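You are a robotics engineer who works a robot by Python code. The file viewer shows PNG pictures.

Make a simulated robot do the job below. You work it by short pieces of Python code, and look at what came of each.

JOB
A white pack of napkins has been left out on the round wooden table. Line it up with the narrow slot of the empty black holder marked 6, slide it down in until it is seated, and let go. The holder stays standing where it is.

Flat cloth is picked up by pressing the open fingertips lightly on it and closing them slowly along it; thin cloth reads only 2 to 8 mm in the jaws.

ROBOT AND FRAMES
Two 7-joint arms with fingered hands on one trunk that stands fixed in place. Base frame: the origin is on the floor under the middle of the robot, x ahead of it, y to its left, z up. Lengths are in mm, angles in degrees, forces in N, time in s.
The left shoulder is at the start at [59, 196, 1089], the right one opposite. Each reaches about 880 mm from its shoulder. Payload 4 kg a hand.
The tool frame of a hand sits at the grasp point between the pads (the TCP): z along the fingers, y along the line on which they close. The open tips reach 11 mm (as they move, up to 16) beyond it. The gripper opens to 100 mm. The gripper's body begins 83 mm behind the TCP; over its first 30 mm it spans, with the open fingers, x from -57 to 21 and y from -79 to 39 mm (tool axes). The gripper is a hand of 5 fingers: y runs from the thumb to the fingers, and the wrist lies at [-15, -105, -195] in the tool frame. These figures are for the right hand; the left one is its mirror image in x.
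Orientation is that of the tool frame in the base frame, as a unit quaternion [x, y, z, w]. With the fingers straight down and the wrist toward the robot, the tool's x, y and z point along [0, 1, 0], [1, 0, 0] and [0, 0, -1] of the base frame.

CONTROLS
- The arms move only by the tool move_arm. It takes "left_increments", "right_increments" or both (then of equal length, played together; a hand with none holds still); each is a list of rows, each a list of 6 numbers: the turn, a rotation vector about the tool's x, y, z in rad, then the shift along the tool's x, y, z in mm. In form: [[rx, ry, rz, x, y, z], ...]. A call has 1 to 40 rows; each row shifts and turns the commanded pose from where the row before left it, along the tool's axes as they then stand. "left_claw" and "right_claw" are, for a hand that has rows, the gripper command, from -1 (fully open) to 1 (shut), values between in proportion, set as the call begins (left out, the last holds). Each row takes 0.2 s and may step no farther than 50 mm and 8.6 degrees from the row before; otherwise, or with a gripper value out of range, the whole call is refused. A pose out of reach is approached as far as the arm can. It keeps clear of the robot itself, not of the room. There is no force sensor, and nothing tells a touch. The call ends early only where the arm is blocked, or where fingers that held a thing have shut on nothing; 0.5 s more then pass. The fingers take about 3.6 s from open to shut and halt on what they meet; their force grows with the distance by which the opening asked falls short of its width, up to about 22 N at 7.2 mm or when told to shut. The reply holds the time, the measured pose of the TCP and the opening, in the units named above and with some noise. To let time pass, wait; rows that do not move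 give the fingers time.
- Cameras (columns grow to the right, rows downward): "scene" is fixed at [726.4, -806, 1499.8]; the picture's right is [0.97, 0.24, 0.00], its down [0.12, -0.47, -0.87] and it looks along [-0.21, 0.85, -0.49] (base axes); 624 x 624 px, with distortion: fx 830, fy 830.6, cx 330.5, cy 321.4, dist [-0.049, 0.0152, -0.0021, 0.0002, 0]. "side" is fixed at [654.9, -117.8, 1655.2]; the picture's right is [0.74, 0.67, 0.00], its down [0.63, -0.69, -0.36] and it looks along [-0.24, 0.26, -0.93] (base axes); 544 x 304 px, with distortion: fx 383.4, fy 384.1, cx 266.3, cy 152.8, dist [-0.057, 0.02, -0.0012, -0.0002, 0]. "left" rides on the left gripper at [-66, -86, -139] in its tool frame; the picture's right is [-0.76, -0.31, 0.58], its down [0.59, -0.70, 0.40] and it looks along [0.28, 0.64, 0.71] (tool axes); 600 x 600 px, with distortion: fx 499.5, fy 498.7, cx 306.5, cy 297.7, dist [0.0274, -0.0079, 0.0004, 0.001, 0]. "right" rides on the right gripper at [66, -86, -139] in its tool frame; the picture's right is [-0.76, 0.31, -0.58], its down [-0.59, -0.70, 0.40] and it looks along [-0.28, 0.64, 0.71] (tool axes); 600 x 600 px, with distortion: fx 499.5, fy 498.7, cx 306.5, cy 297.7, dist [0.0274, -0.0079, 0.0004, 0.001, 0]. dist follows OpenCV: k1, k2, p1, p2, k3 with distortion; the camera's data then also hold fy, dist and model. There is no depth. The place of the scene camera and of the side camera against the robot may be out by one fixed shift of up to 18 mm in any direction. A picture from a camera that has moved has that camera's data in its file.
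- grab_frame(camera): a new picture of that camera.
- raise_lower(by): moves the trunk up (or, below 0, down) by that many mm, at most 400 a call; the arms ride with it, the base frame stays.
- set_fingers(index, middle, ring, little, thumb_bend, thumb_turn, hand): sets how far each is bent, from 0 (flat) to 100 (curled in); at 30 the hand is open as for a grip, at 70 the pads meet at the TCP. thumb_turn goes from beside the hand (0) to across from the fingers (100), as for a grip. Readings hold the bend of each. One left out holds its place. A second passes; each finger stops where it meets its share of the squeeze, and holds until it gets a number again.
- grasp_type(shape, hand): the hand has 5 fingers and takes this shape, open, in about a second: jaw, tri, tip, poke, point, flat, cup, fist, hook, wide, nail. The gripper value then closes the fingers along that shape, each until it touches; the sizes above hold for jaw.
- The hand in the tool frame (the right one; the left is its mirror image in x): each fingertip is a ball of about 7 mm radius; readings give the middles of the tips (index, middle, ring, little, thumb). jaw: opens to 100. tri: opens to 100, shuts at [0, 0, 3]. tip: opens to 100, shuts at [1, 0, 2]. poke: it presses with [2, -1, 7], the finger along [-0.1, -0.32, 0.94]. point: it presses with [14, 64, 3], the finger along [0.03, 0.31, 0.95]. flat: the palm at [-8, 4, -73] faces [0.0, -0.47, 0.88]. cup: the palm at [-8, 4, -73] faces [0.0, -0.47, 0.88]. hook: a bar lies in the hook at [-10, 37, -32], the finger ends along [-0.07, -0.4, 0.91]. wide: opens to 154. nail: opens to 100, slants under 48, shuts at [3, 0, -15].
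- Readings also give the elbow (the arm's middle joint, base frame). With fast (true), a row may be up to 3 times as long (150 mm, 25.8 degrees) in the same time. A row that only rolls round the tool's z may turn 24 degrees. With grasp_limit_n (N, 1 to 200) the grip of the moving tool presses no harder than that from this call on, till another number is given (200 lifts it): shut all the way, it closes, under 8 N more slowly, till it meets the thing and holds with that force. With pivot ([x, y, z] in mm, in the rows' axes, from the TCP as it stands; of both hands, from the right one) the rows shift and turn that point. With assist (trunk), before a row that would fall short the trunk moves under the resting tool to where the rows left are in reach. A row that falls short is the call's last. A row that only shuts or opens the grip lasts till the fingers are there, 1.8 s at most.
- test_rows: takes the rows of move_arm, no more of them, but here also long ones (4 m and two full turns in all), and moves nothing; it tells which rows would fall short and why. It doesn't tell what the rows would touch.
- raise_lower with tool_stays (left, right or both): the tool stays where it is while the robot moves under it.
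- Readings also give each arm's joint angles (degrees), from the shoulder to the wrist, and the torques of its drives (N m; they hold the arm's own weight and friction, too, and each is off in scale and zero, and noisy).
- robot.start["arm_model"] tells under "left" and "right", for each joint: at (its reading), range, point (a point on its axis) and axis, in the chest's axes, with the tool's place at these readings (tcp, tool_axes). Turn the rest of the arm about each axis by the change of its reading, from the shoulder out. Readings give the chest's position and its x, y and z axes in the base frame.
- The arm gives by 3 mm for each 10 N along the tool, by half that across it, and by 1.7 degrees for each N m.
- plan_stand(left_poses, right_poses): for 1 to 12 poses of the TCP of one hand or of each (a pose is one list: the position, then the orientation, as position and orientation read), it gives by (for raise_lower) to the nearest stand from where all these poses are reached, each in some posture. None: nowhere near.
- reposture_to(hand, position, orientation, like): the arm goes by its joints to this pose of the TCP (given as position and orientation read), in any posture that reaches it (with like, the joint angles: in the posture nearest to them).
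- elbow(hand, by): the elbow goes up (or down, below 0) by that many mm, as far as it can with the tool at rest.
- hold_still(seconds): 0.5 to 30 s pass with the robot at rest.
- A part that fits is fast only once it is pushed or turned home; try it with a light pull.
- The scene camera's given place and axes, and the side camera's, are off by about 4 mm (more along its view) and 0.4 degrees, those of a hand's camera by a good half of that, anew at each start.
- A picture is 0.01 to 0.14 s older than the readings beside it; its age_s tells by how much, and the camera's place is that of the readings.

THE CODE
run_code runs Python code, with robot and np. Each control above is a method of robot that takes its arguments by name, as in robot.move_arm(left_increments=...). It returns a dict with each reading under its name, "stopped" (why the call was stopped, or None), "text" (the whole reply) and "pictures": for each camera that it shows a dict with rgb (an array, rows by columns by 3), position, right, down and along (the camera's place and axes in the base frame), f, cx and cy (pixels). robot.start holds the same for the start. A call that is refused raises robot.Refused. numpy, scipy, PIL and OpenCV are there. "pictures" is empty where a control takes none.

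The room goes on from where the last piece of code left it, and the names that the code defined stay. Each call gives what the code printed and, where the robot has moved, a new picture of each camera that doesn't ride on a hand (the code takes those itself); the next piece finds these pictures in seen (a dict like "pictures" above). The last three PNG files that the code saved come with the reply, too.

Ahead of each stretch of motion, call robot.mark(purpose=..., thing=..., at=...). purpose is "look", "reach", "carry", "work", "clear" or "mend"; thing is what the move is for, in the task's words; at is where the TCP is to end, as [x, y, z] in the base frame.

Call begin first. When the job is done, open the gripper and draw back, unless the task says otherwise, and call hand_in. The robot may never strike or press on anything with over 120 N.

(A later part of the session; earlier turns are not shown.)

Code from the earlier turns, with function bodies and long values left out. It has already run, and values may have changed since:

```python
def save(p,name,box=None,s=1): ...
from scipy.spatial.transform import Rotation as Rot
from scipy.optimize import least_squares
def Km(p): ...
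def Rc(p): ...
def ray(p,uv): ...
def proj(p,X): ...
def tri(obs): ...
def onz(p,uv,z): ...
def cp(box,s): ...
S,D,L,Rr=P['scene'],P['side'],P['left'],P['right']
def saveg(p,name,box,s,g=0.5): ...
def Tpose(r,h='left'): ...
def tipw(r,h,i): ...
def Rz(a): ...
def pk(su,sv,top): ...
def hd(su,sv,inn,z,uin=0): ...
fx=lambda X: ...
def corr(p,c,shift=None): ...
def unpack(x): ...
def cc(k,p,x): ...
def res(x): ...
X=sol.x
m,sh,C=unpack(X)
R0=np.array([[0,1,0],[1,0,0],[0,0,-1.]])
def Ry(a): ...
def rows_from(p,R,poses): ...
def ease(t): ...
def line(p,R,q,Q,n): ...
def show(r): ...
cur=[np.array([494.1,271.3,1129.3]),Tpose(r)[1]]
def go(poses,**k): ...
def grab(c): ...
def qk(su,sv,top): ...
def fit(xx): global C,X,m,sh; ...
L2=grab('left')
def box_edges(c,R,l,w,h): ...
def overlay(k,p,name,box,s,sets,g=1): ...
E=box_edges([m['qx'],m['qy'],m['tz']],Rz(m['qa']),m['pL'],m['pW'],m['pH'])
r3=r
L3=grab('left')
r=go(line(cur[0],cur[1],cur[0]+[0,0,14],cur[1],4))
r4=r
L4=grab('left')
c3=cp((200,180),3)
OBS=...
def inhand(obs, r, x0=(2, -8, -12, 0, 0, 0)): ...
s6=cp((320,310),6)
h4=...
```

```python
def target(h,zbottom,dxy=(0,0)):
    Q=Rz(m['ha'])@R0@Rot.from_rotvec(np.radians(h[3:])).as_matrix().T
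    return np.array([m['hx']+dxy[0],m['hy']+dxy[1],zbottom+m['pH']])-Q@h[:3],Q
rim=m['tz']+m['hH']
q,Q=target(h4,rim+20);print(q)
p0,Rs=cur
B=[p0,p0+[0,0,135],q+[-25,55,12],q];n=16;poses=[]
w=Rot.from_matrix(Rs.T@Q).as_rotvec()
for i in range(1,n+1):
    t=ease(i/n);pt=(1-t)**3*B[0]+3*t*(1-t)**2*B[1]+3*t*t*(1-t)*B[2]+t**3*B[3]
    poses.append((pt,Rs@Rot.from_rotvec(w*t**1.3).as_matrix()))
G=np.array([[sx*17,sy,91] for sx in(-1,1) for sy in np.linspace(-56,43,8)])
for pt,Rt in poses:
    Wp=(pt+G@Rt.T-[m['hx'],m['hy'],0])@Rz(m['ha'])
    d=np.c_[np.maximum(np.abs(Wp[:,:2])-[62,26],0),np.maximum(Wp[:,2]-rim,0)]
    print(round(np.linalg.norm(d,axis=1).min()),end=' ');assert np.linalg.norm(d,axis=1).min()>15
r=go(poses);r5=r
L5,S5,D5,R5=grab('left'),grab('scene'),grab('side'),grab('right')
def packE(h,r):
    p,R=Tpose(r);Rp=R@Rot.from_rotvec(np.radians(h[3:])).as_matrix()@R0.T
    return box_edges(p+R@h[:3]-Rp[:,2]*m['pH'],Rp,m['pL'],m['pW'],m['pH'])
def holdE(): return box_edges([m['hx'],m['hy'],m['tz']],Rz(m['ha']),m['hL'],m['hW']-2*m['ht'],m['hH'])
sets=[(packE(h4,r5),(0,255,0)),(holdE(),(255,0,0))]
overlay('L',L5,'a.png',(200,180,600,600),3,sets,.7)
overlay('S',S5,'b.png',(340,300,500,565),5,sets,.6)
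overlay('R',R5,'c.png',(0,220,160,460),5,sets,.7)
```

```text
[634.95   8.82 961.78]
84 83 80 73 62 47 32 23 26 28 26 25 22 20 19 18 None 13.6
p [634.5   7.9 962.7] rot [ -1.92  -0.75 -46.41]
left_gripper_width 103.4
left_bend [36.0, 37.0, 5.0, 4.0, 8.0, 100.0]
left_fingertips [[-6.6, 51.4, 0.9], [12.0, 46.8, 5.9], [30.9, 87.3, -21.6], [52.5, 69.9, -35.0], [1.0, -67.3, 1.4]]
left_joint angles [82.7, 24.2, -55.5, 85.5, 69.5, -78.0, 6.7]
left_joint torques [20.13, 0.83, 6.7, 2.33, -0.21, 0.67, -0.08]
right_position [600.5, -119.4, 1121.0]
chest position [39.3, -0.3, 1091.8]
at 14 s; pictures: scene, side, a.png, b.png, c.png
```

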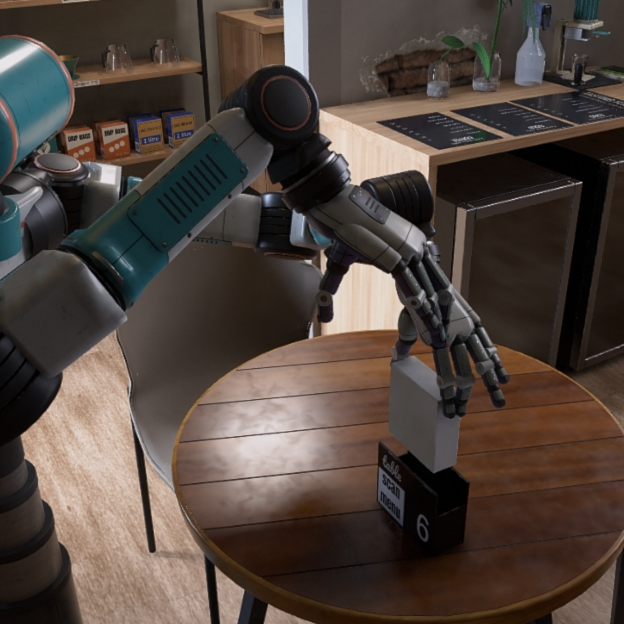

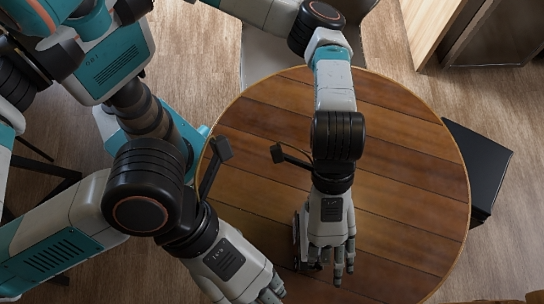

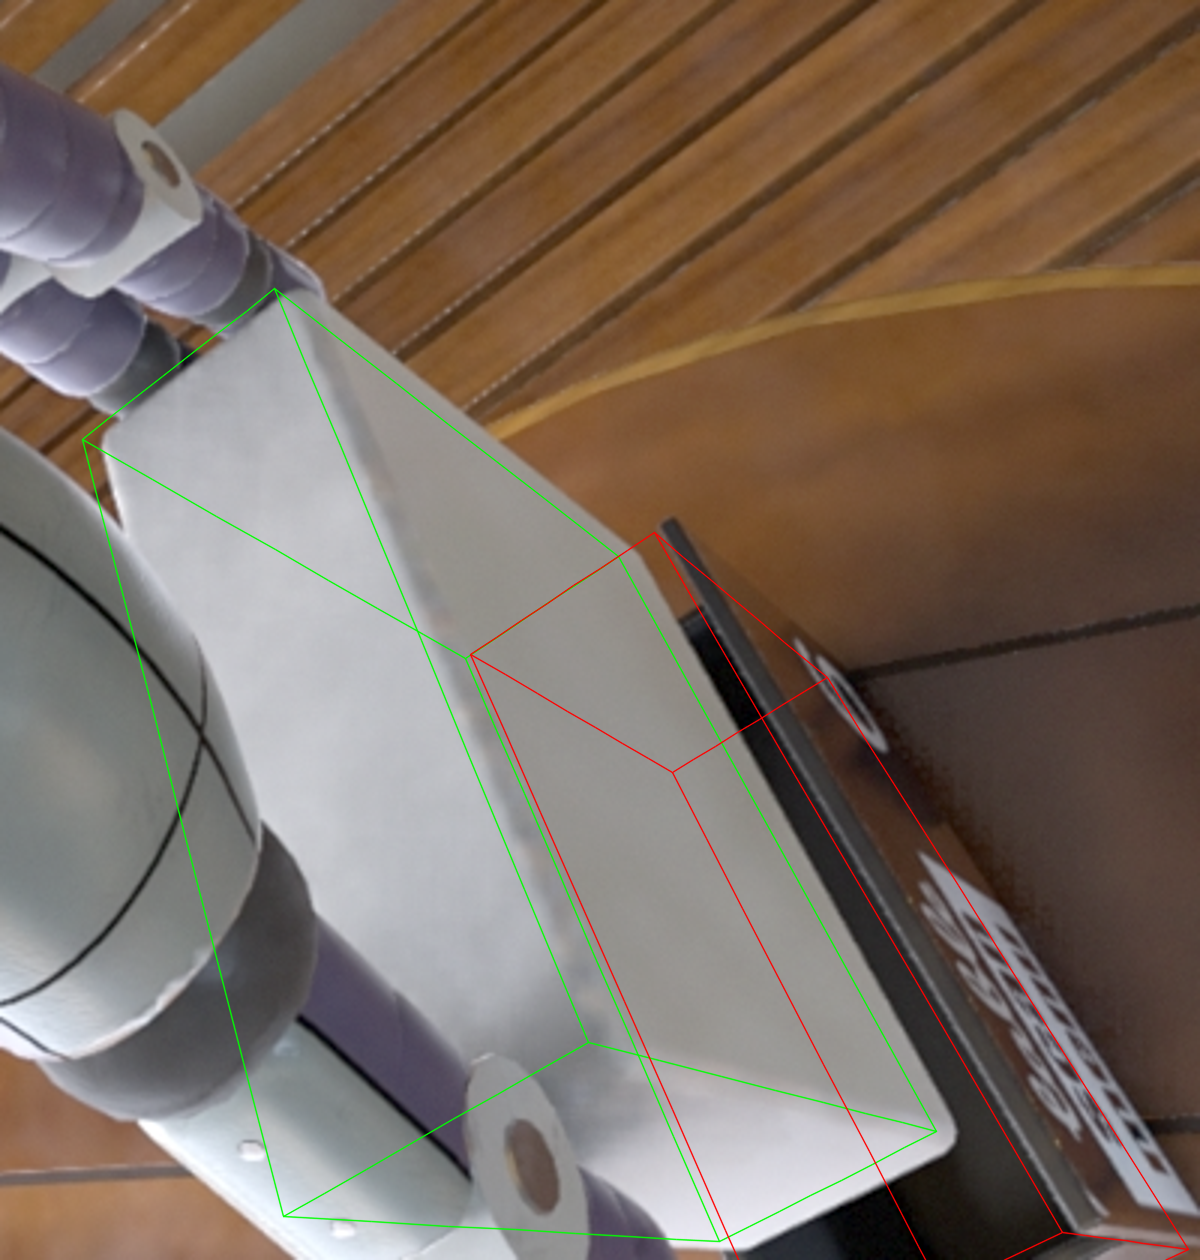

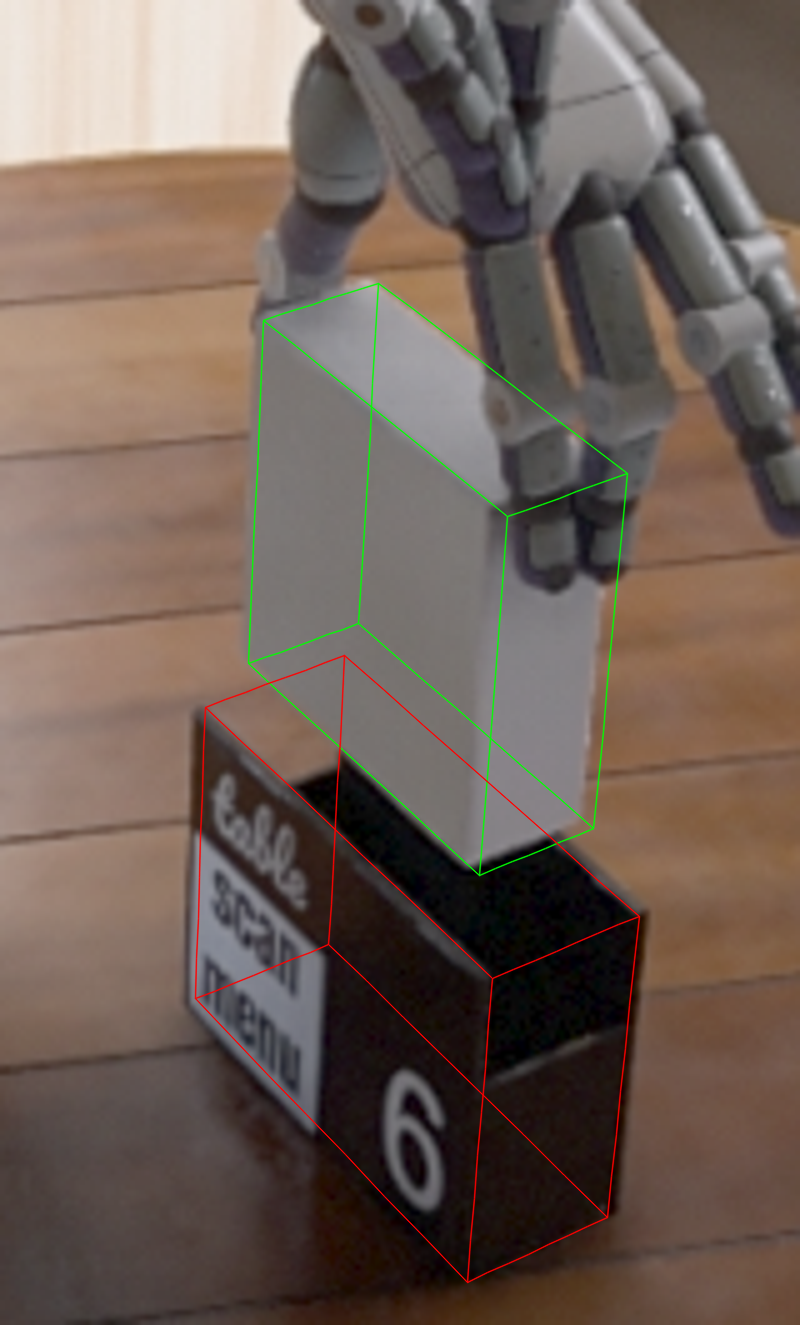

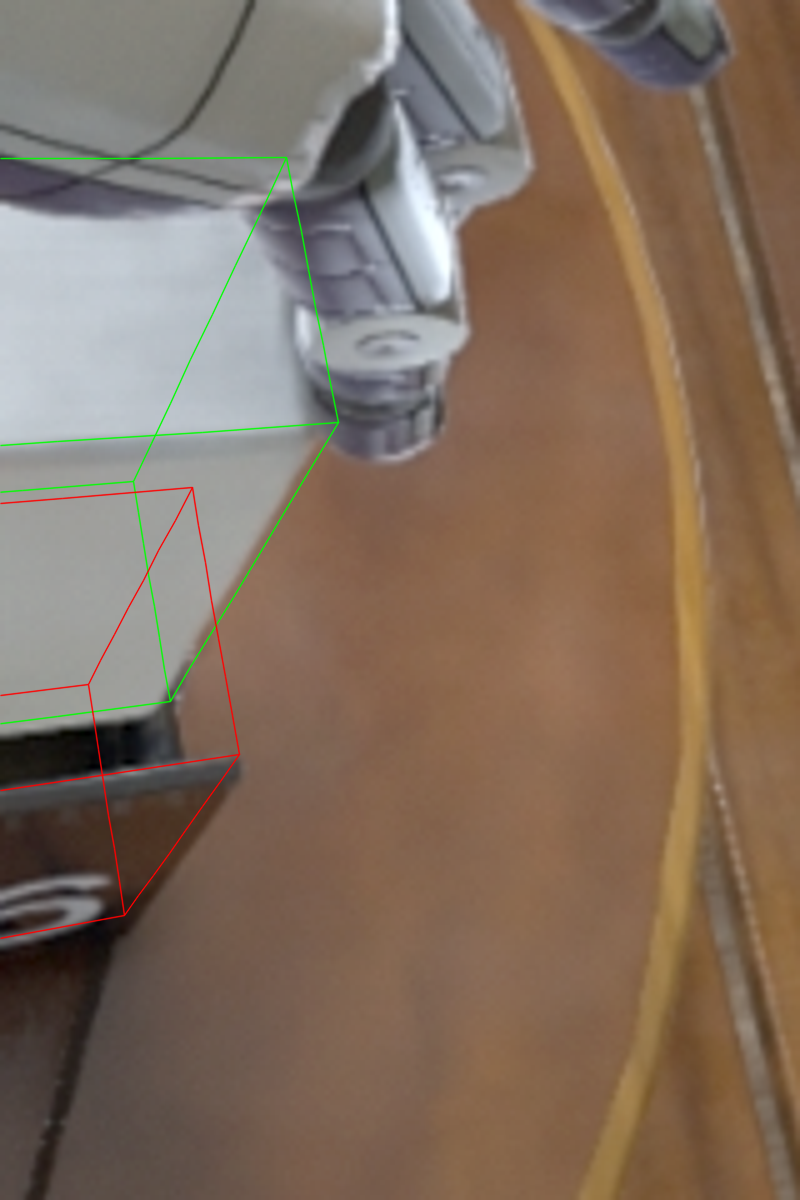

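```python
s5=cp((340,300),5);q5=cp((0,220),5)
po=[('L',(1,-1,1),c3(303,285),1),('L',(1,1,1),c3(100,433),1),('L',(1,-1,0),c3(637,551),1),('L',(-1,-1,0),c3(966,1140),1),('L',(-1,1,0),c3(746,1251),1),
('S',(-1,-1,0),s5(243,660),.6),('S',(1,-1,0),s5(472,869),.6),('S',(1,1,0),s5(583,823),.6),('S',(-1,-1,1),s5(257,318),.8),('S',(-1,1,1),s5(371,278),.7),
('R',(1,-1,0),q5(157,711),.7),('R',(1,-1,1),q5(323,432),1)]
ho=[('L',hd(1,-1,1,'hH'),c3(658,524),1),('L',hd(1,-1,0,'hH'),c3(673,515),1),('L',hd(-1,-1,1,'hH'),c3(1082,1235),1),('L',hd(-1,-1,0,'hH'),c3(1103,1222),1),('R',hd(1,-1,1,'hH'),q5(238,756),.7),('R',hd(1,-1,0,'hH'),q5(243,779),.7)]
def f(x):
    cam={'S':cc('S',S5,X),'L':corr(cc('L',L5,X),x[6:12]),'R':corr(cc('R',R5,X),x[12:18])}
    Rp=Rz(m['ha'])@Rot.from_rotvec(np.radians(x[3:6])).as_matrix();c=np.array([m['hx'],m['hy'],rim])+Rz(m['ha'])@x[:3]
    o=[(proj(cam[k],c+Rp@[s[0]*m['pL']/2,s[1]*m['pW']/2,s[2]*m['pH']])[0]-uv)/g for k,s,uv,g in po]
    o+=[(proj(cam[k],fn(m))[0]-uv)/g for k,fn,uv,g in ho]
    return np.r_[np.concatenate(o),x[6:]/np.array([1.5,1.5,1.5,.15,.15,.15]*2)]
so=least_squares(f,np.r_[0,0,20,np.zeros(15)]);print(so.x,so.fun)
p,R=Tpose(r5)
for i in range(5):print(Rz(m['ha']).T@(tipw(r5,'left',i)-[m['hx'],m['hy'],rim]))
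```

```text
[-1.2  -2.27 21.21  0.08 -0.38 -0.42 -1.74  0.77  1.9   0.05 -0.08 -0.04
 -0.36  0.31  0.32 -0.05 -0.02 -0.01] [-1.48 -1.05  0.06  0.56  0.24  0.76  0.15  0.39 -0.69  0.01 -0.34  0.29
 -0.74  0.66  0.65  0.54 -0.85 -0.27 -0.47  0.52  0.39  0.15 -0.49  0.8
  1.61  1.12  1.67  0.75 -0.8  -1.12  0.03 -0.48  0.15 -0.23 -0.19 -0.6
 -1.16  0.51  1.27  0.36 -0.54 -0.25 -0.24  0.2   0.22 -0.31 -0.16 -0.08]
[ 58.19 -12.49 112.52]
[ 53.86   6.01 106.95]
[ 93.83  25.29 134.95]
[ 76.29  47.35 147.38]
[-60.4   -4.03 108.92]
at 14 s; pictures: none, as the robot has not moved
```

```python
p0,Rs=cur;dl=Rz(m['ha'])@[1.2,2.4,0];Q=Rz(.4)@Rs;n=13;poses=[]
robot.mark(purpose='carry',thing='white pack of napkins',at=[float(p0[0]+dl[0]),float(p0[1]+dl[1]),845])
for i in range(1,n+1):
    k=min(1,i/2)
    poses.append((p0+dl*k+[0,0,(851-p0[2])*ease(i/n)],Rz(.4*k)@Rs))
r=go(poses);r6=r
L6,S6,R6=grab('left'),grab('scene'),grab('right')
saveg(L6,'a.png',(200,180,600,600),2,.7)
saveg(S6,'b.png',(350,380,520,565),6,.6)
saveg(R6,'c.png',(0,250,160,460),5,.7)
```

```text
None 16.4
p [638.1   9.2 852.6] rot [ -1.66  -0.67 -45.69]
left_gripper_width 103.4
left_bend [36.0, 37.0, 5.0, 4.0, 8.0, 100.0]
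left_fingertips [[-6.6, 51.4, 0.9], [12.0, 46.8, 5.9], [30.9, 87.3, -21.6], [52.5, 69.9, -35.0], [1.0, -67.3, 1.4]]
left_joint angles [72.9, 25.8, -59.5, 85.8, 63.6, -67.7, 5.2]
left_joint torques [19.82, 1.53, 7.04, 3.53, -0.02, 0.76, -0.14]
right_position [600.5, -119.5, 1121.0]
chest position [39.4, -0.3, 1091.5]
at 16 s; pictures: scene, side, a.png, b.png, c.png
```

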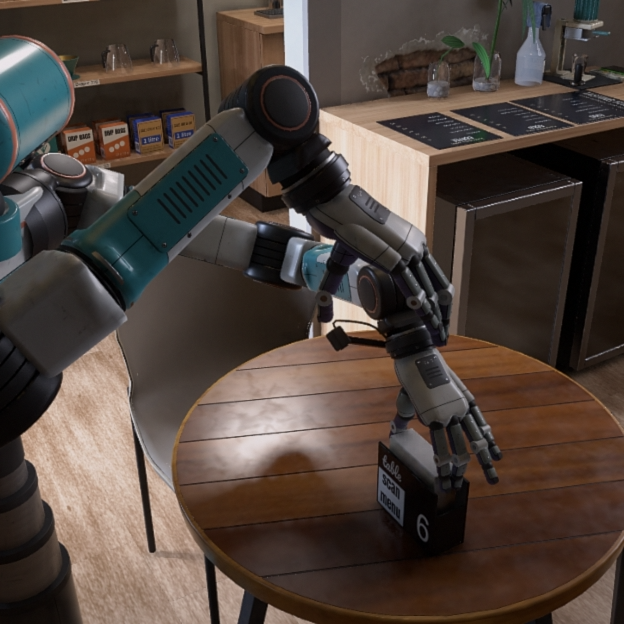

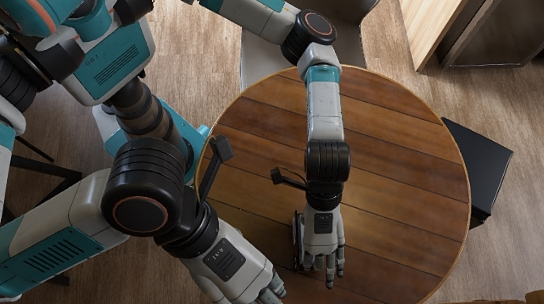

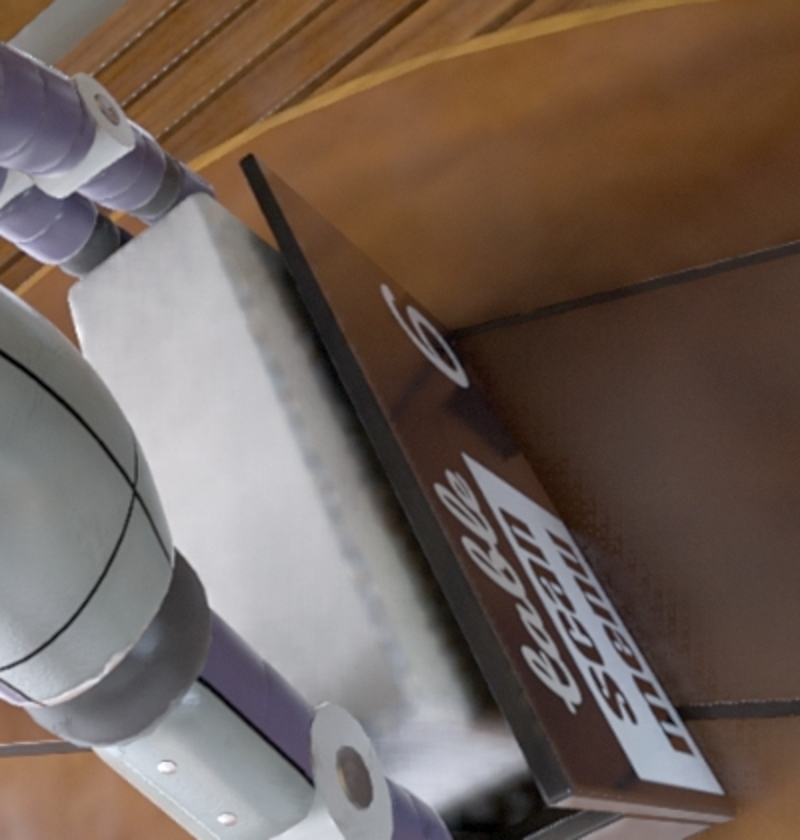

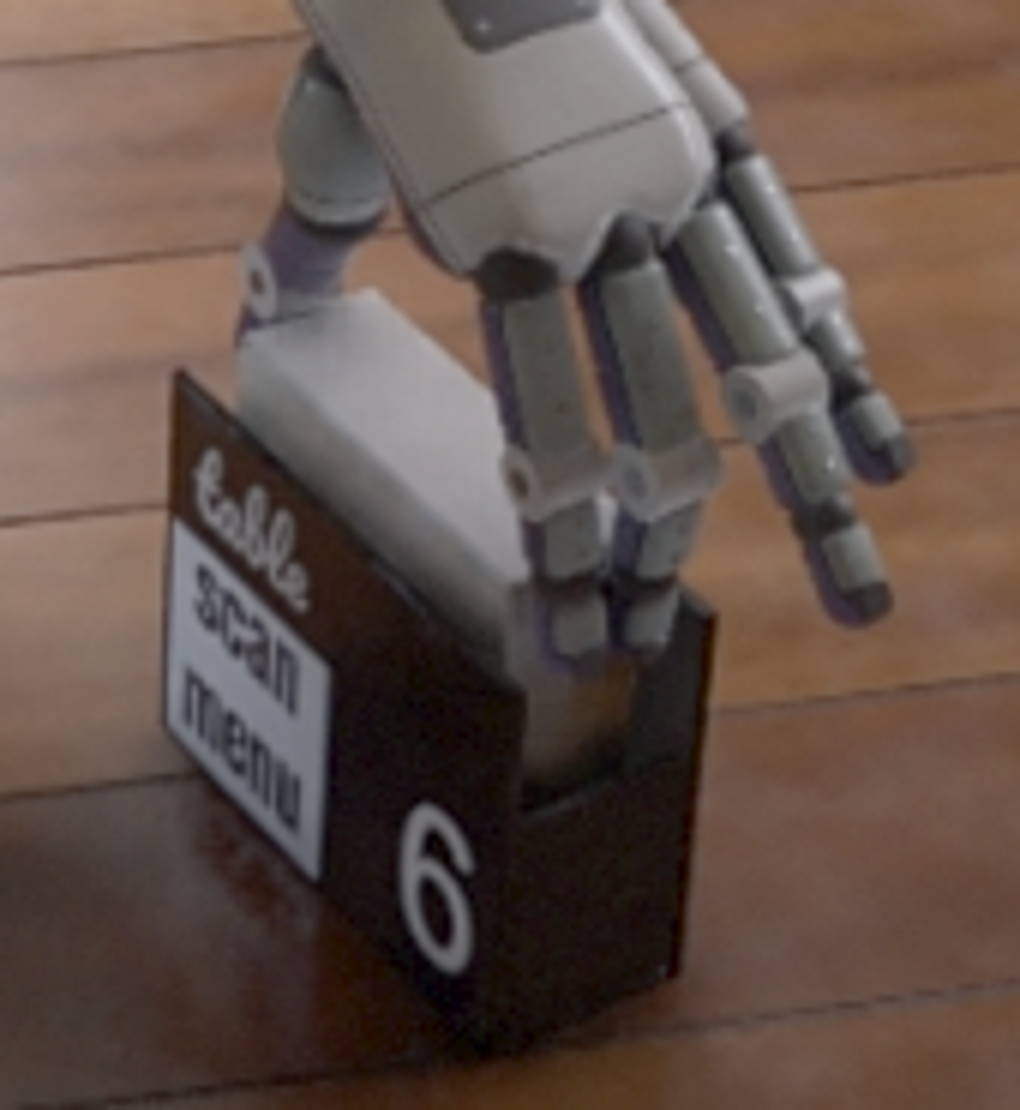

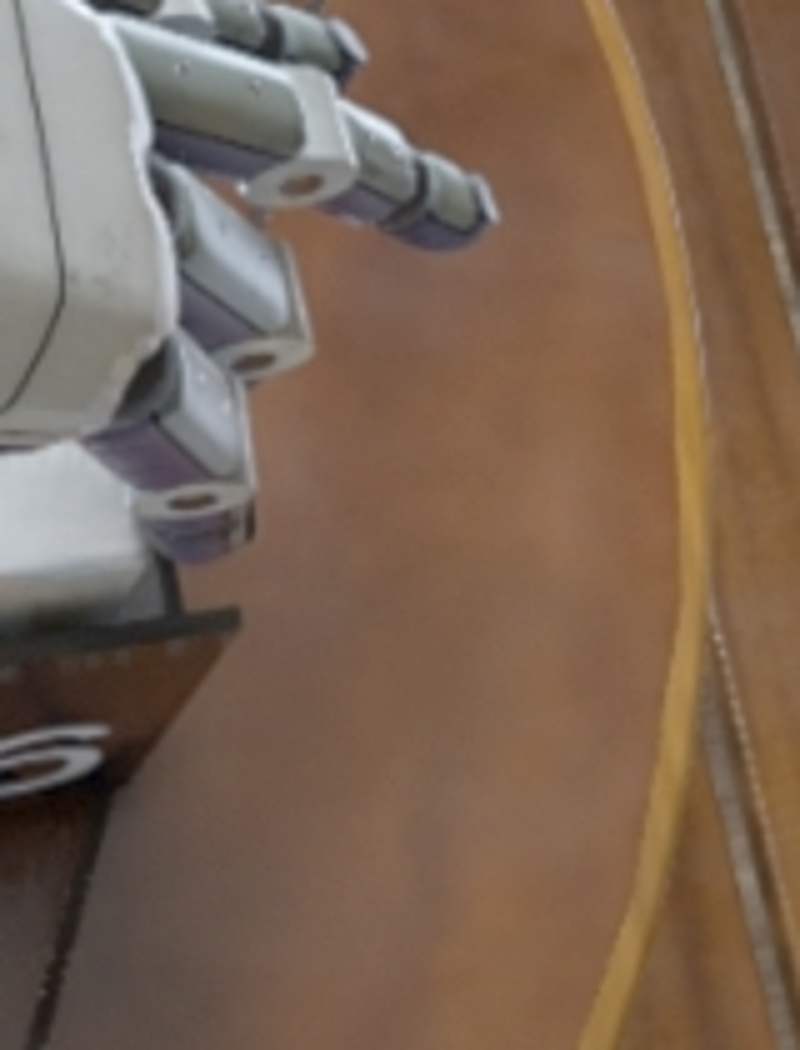

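```python
r=go(line(cur[0],cur[1],cur[0]+[0,0,-9],cur[1],4));r7=r
print(np.array(r7['left_joint torques'])-r6['left_joint torques'])
L7,S7=grab('left'),grab('scene')
saveg(L7,'a.png',(200,180,600,600),2,.7)
saveg(S7,'b.png',(350,380,520,565),6,.6)
```

```text
None 17.4
p [637.9   9.7 845.6] rot [ -1.75  -0.75 -45.69]
left_gripper_width 103.6
left_bend [36.0, 37.0, 5.0, 4.0, 7.0, 100.0]
left_fingertips [[-6.6, 51.4, 0.9], [12.0, 46.8, 5.9], [30.9, 87.3, -21.6], [52.5, 69.9, -35.0], [1.9, -67.7, 1.2]]
left_joint angles [72.2, 25.7, -59.7, 85.5, 63.1, -67.0, 5.0]
left_joint torques [16.86, 0.07, 5.06, 3.16, -0.03, 0.49, -0.17]
right_position [600.2, -119.4, 1121.3]
chest position [39.0, -0.3, 1091.6]
[-2.96 -1.46 -1.98 -0.37 -0.01 -0.27 -0.03]
at 17 s; pictures: scene, side, a.png, b.png
```

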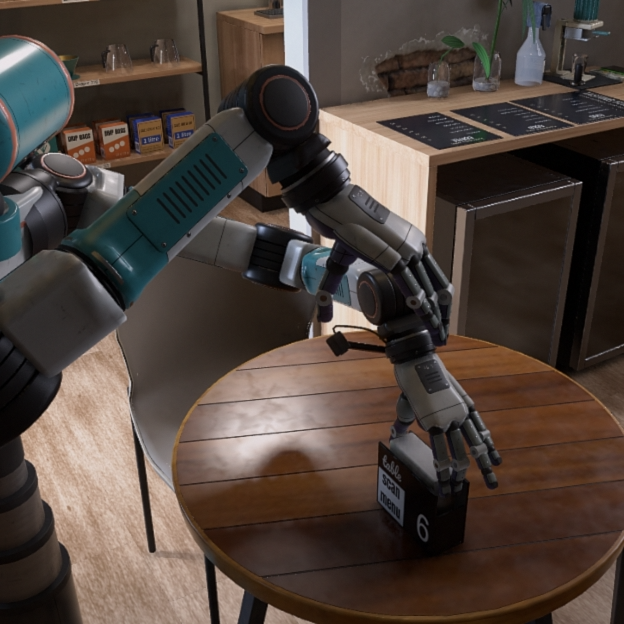

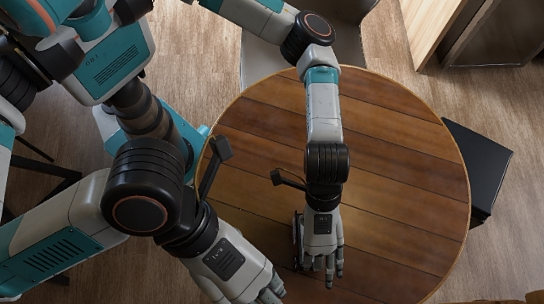

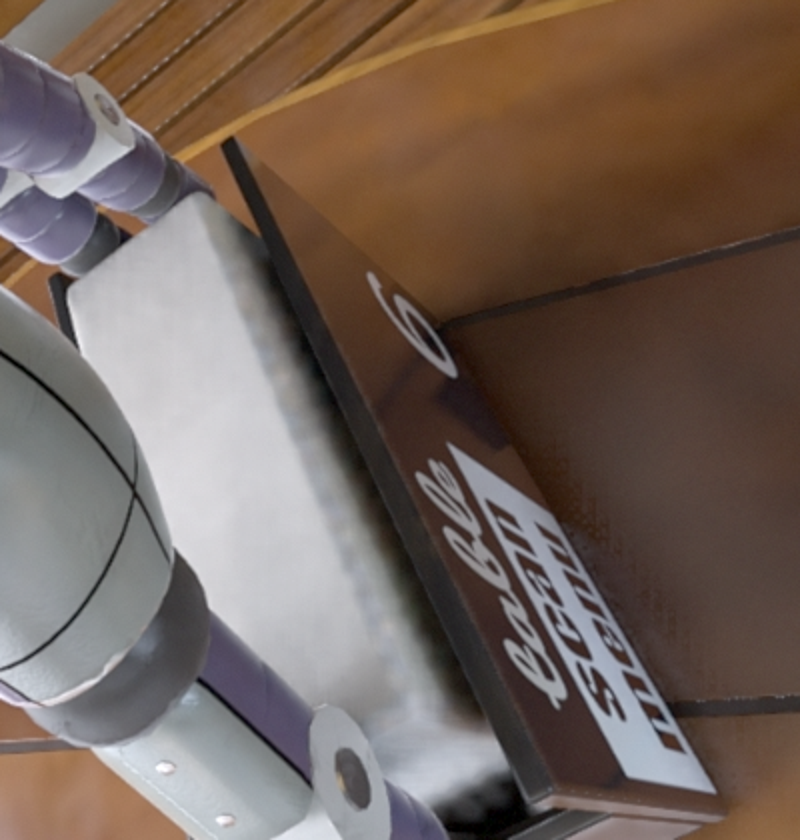

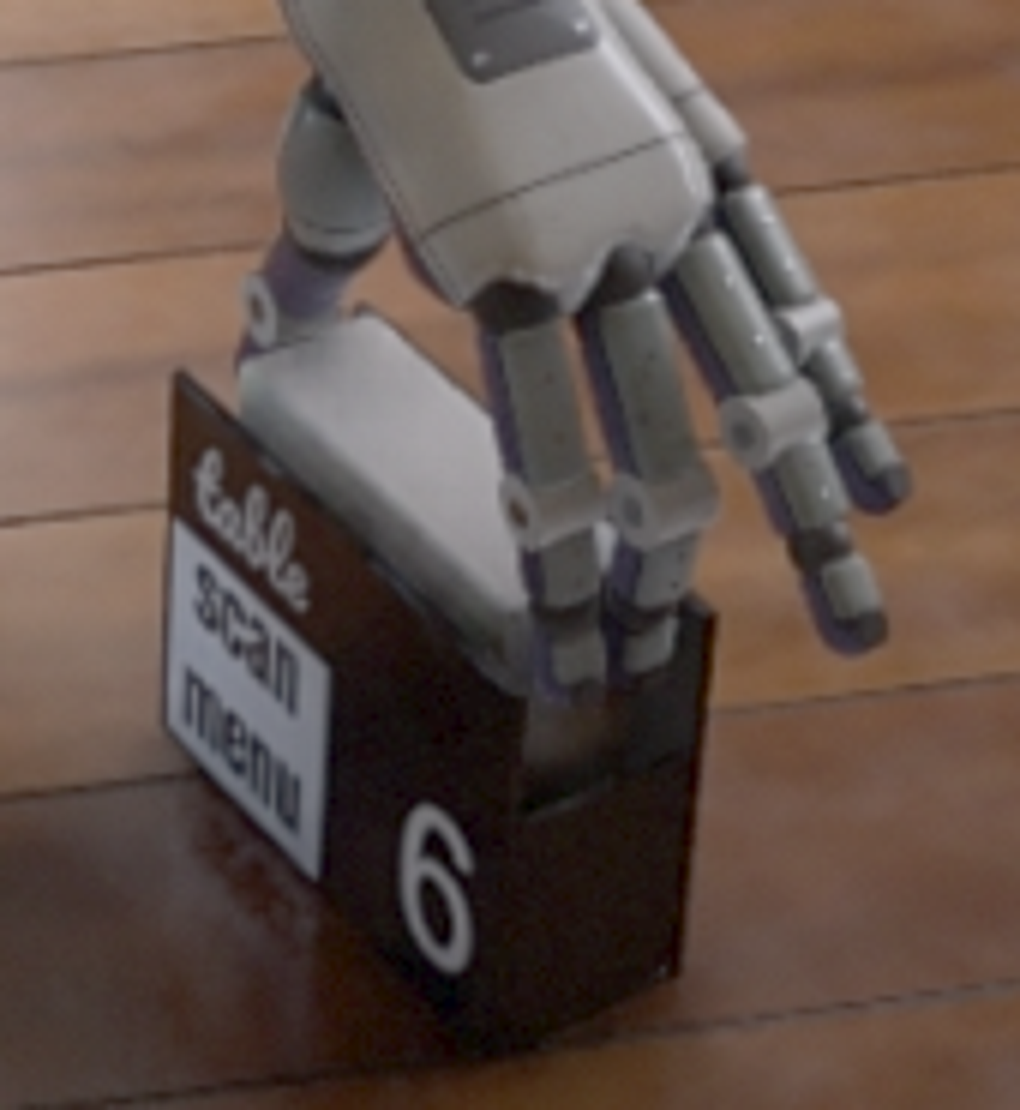

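```python
robot.mark(purpose='clear',thing='white pack of napkins',at=[585,110,1000])
r=robot.set_fingers(index=22,middle=22,thumb_bend=5,hand='left');show(r)
saveg(grab('left'),'a.png',(200,180,600,600),2,.7)
saveg(grab('scene'),'b.png',(350,380,520,565),6,.6)
```

```text
None 18.7
p [637.5   9.7 842.8] rot [ -1.75  -0.75 -45.8 ]
left_gripper_width 121.5
left_bend [22.0, 22.0, 5.0, 4.0, 8.0, 100.0]
left_fingertips [[-6.6, 66.8, -4.9], [11.0, 70.1, 0.7], [30.9, 87.3, -21.6], [52.5, 69.9, -35.0], [7.8, -69.0, -1.1]]
left_joint angles [72.0, 25.7, -59.8, 85.6, 63.0, -66.9, 5.0]
left_joint torques [20.26, 0.99, 7.04, 3.16, 0.02, 0.73, -0.1]
right_position [600.5, -119.5, 1121.1]
chest position [39.3, -0.3, 1091.5]
at 19 s; pictures: scene, side, a.png, b.png
```

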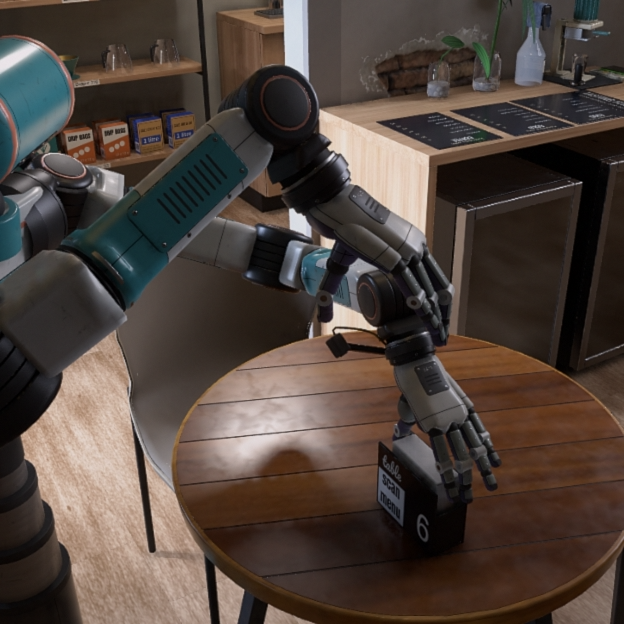

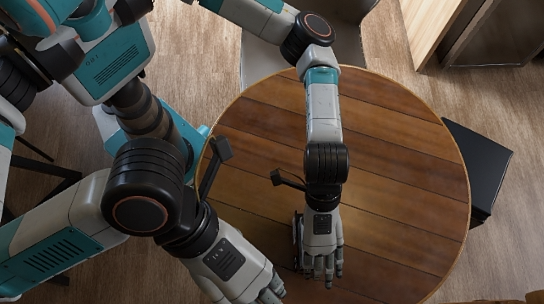

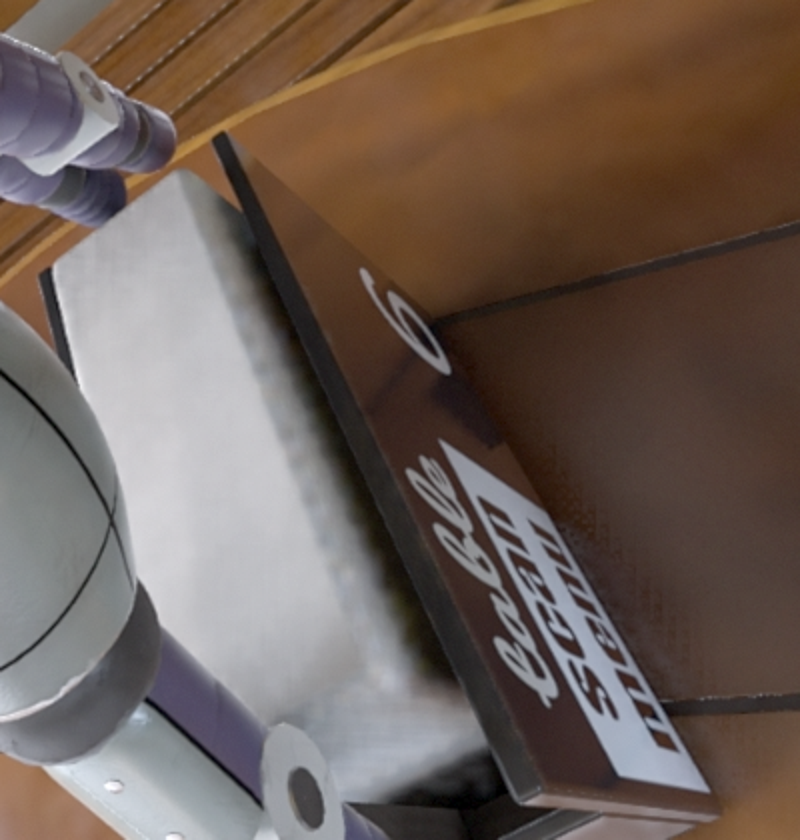

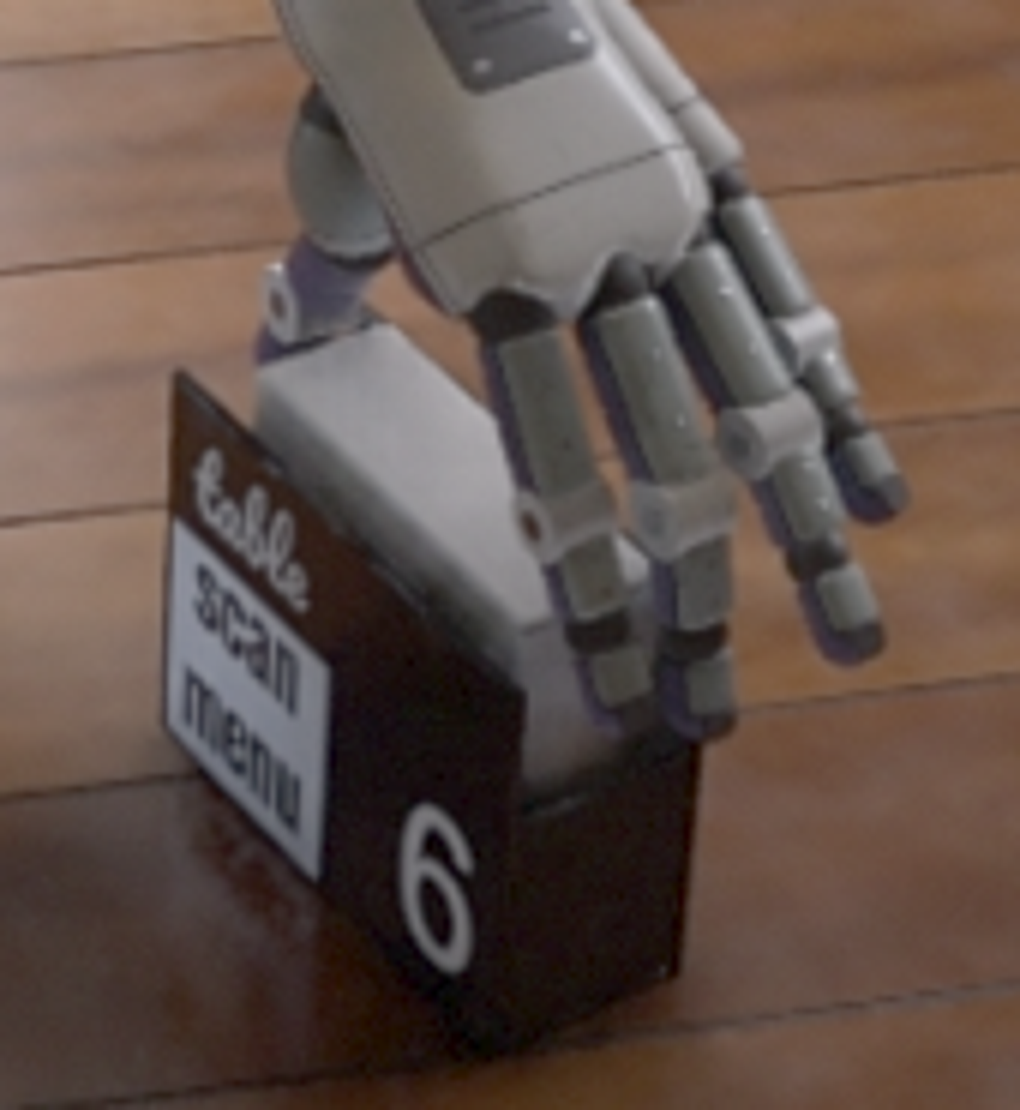

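```python
p0,Rs=cur;q=np.array([585,110,1000.])
B=[p0,p0+[0,0,110],p0+[0,0,150],q];n=11;poses=[]
for i in range(1,n+1):
    t=ease(i/n);poses.append(((1-t)**3*B[0]+3*t*(1-t)**2*B[1]+3*t*t*(1-t)*B[2]+t**3*B[3],Rs))
r=go(poses)
S9,D9,R9=grab('scene'),grab('side'),grab('right')
sets=[(box_edges([m['hx'],m['hy'],m['tz']+3.5],Rz(m['ha']),m['pL'],m['pW'],m['pH'])[4:8],(0,255,0)),(box_edges([m['hx'],m['hy'],m['tz']],Rz(m['ha']),m['hL'],m['hW'],m['hH']),(255,0,0))]
overlay('S',S9,'a.png',(365,420,480,565),7,sets,.6)
overlay('D',D9,'b.png',(280,200,335,280),11,sets,.7)
saveg(R9,'c.png',(0,295,80,425),7,.7)
```

```text
None 21.4
p [ 585.   110.7 1000.6] rot [ -1.83  -0.83 -45.8 ]
left_gripper_width 125.8
left_bend [22.0, 22.0, 5.0, 4.0, 14.0, 100.0]
left_fingertips [[-6.6, 66.8, -4.9], [11.4, 70.3, -0.1], [30.9, 87.3, -21.6], [52.5, 69.9, -35.0], [7.6, -72.6, -3.3]]
left_joint angles [81.7, 40.2, -49.3, 99.3, 78.4, -83.1, 6.3]
left_joint torques [17.79, 1.85, 6.92, 1.89, -0.03, 0.62, -0.11]
right_position [600.5, -119.5, 1121.0]
chest position [39.8, -0.9, 1091.9]
at 21 s; pictures: scene, side, a.png, b.png, c.png
```

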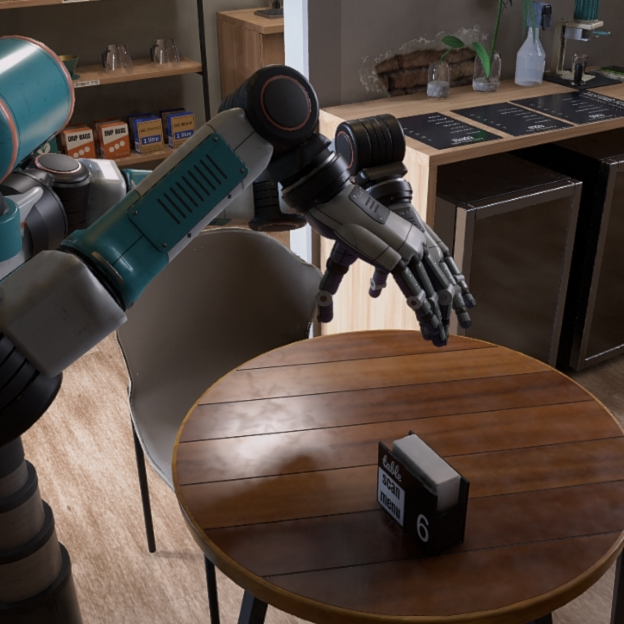

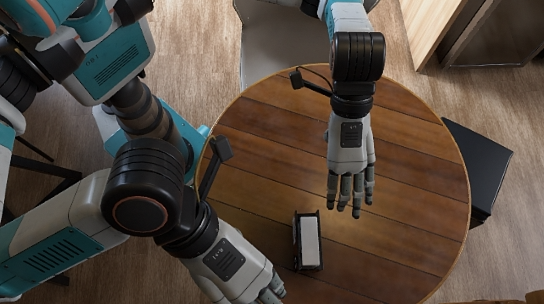

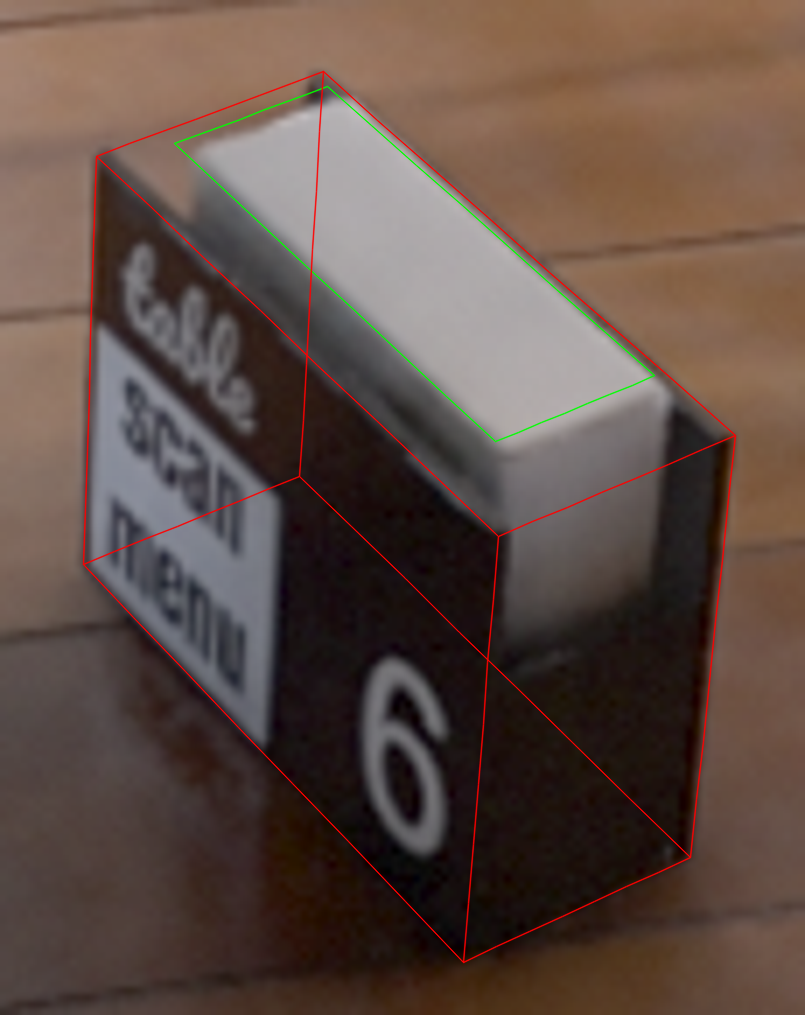

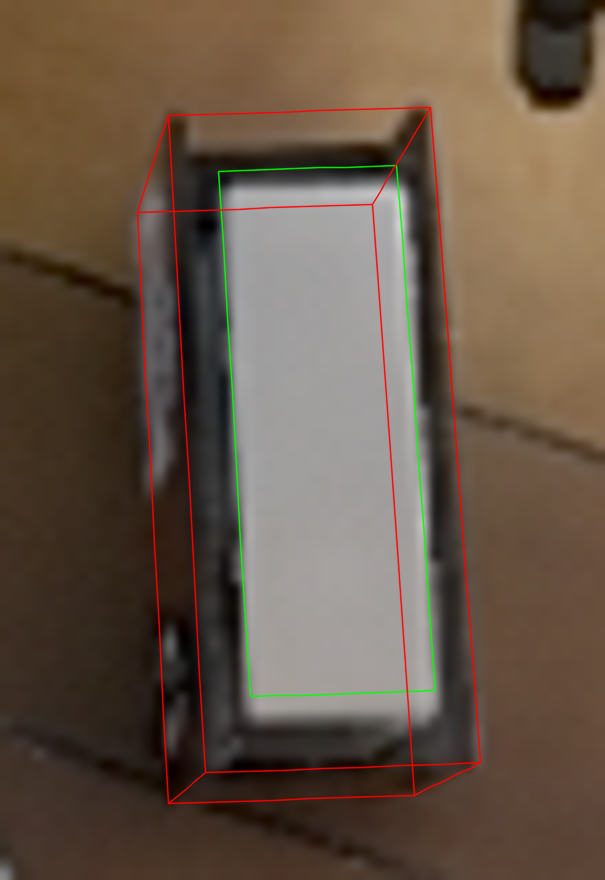

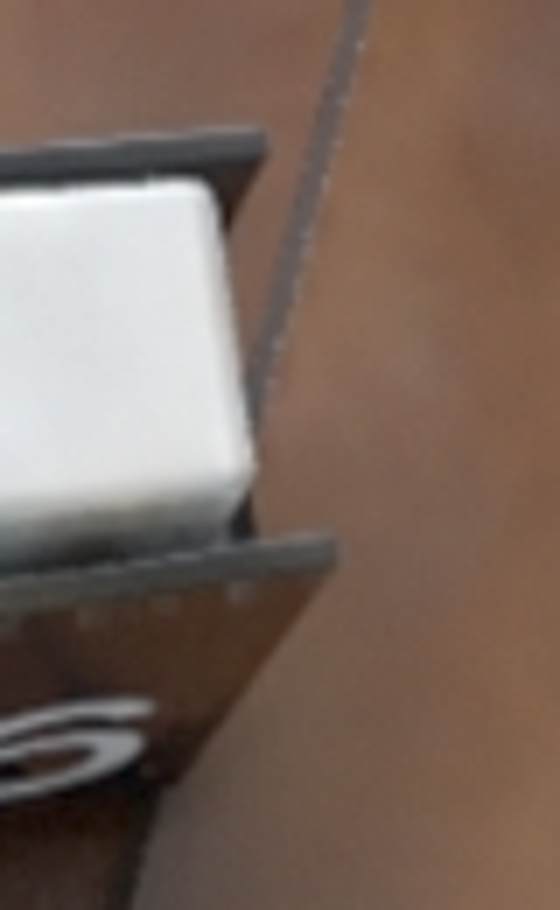

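Request:
hand_in()

```text
Handed in.
```

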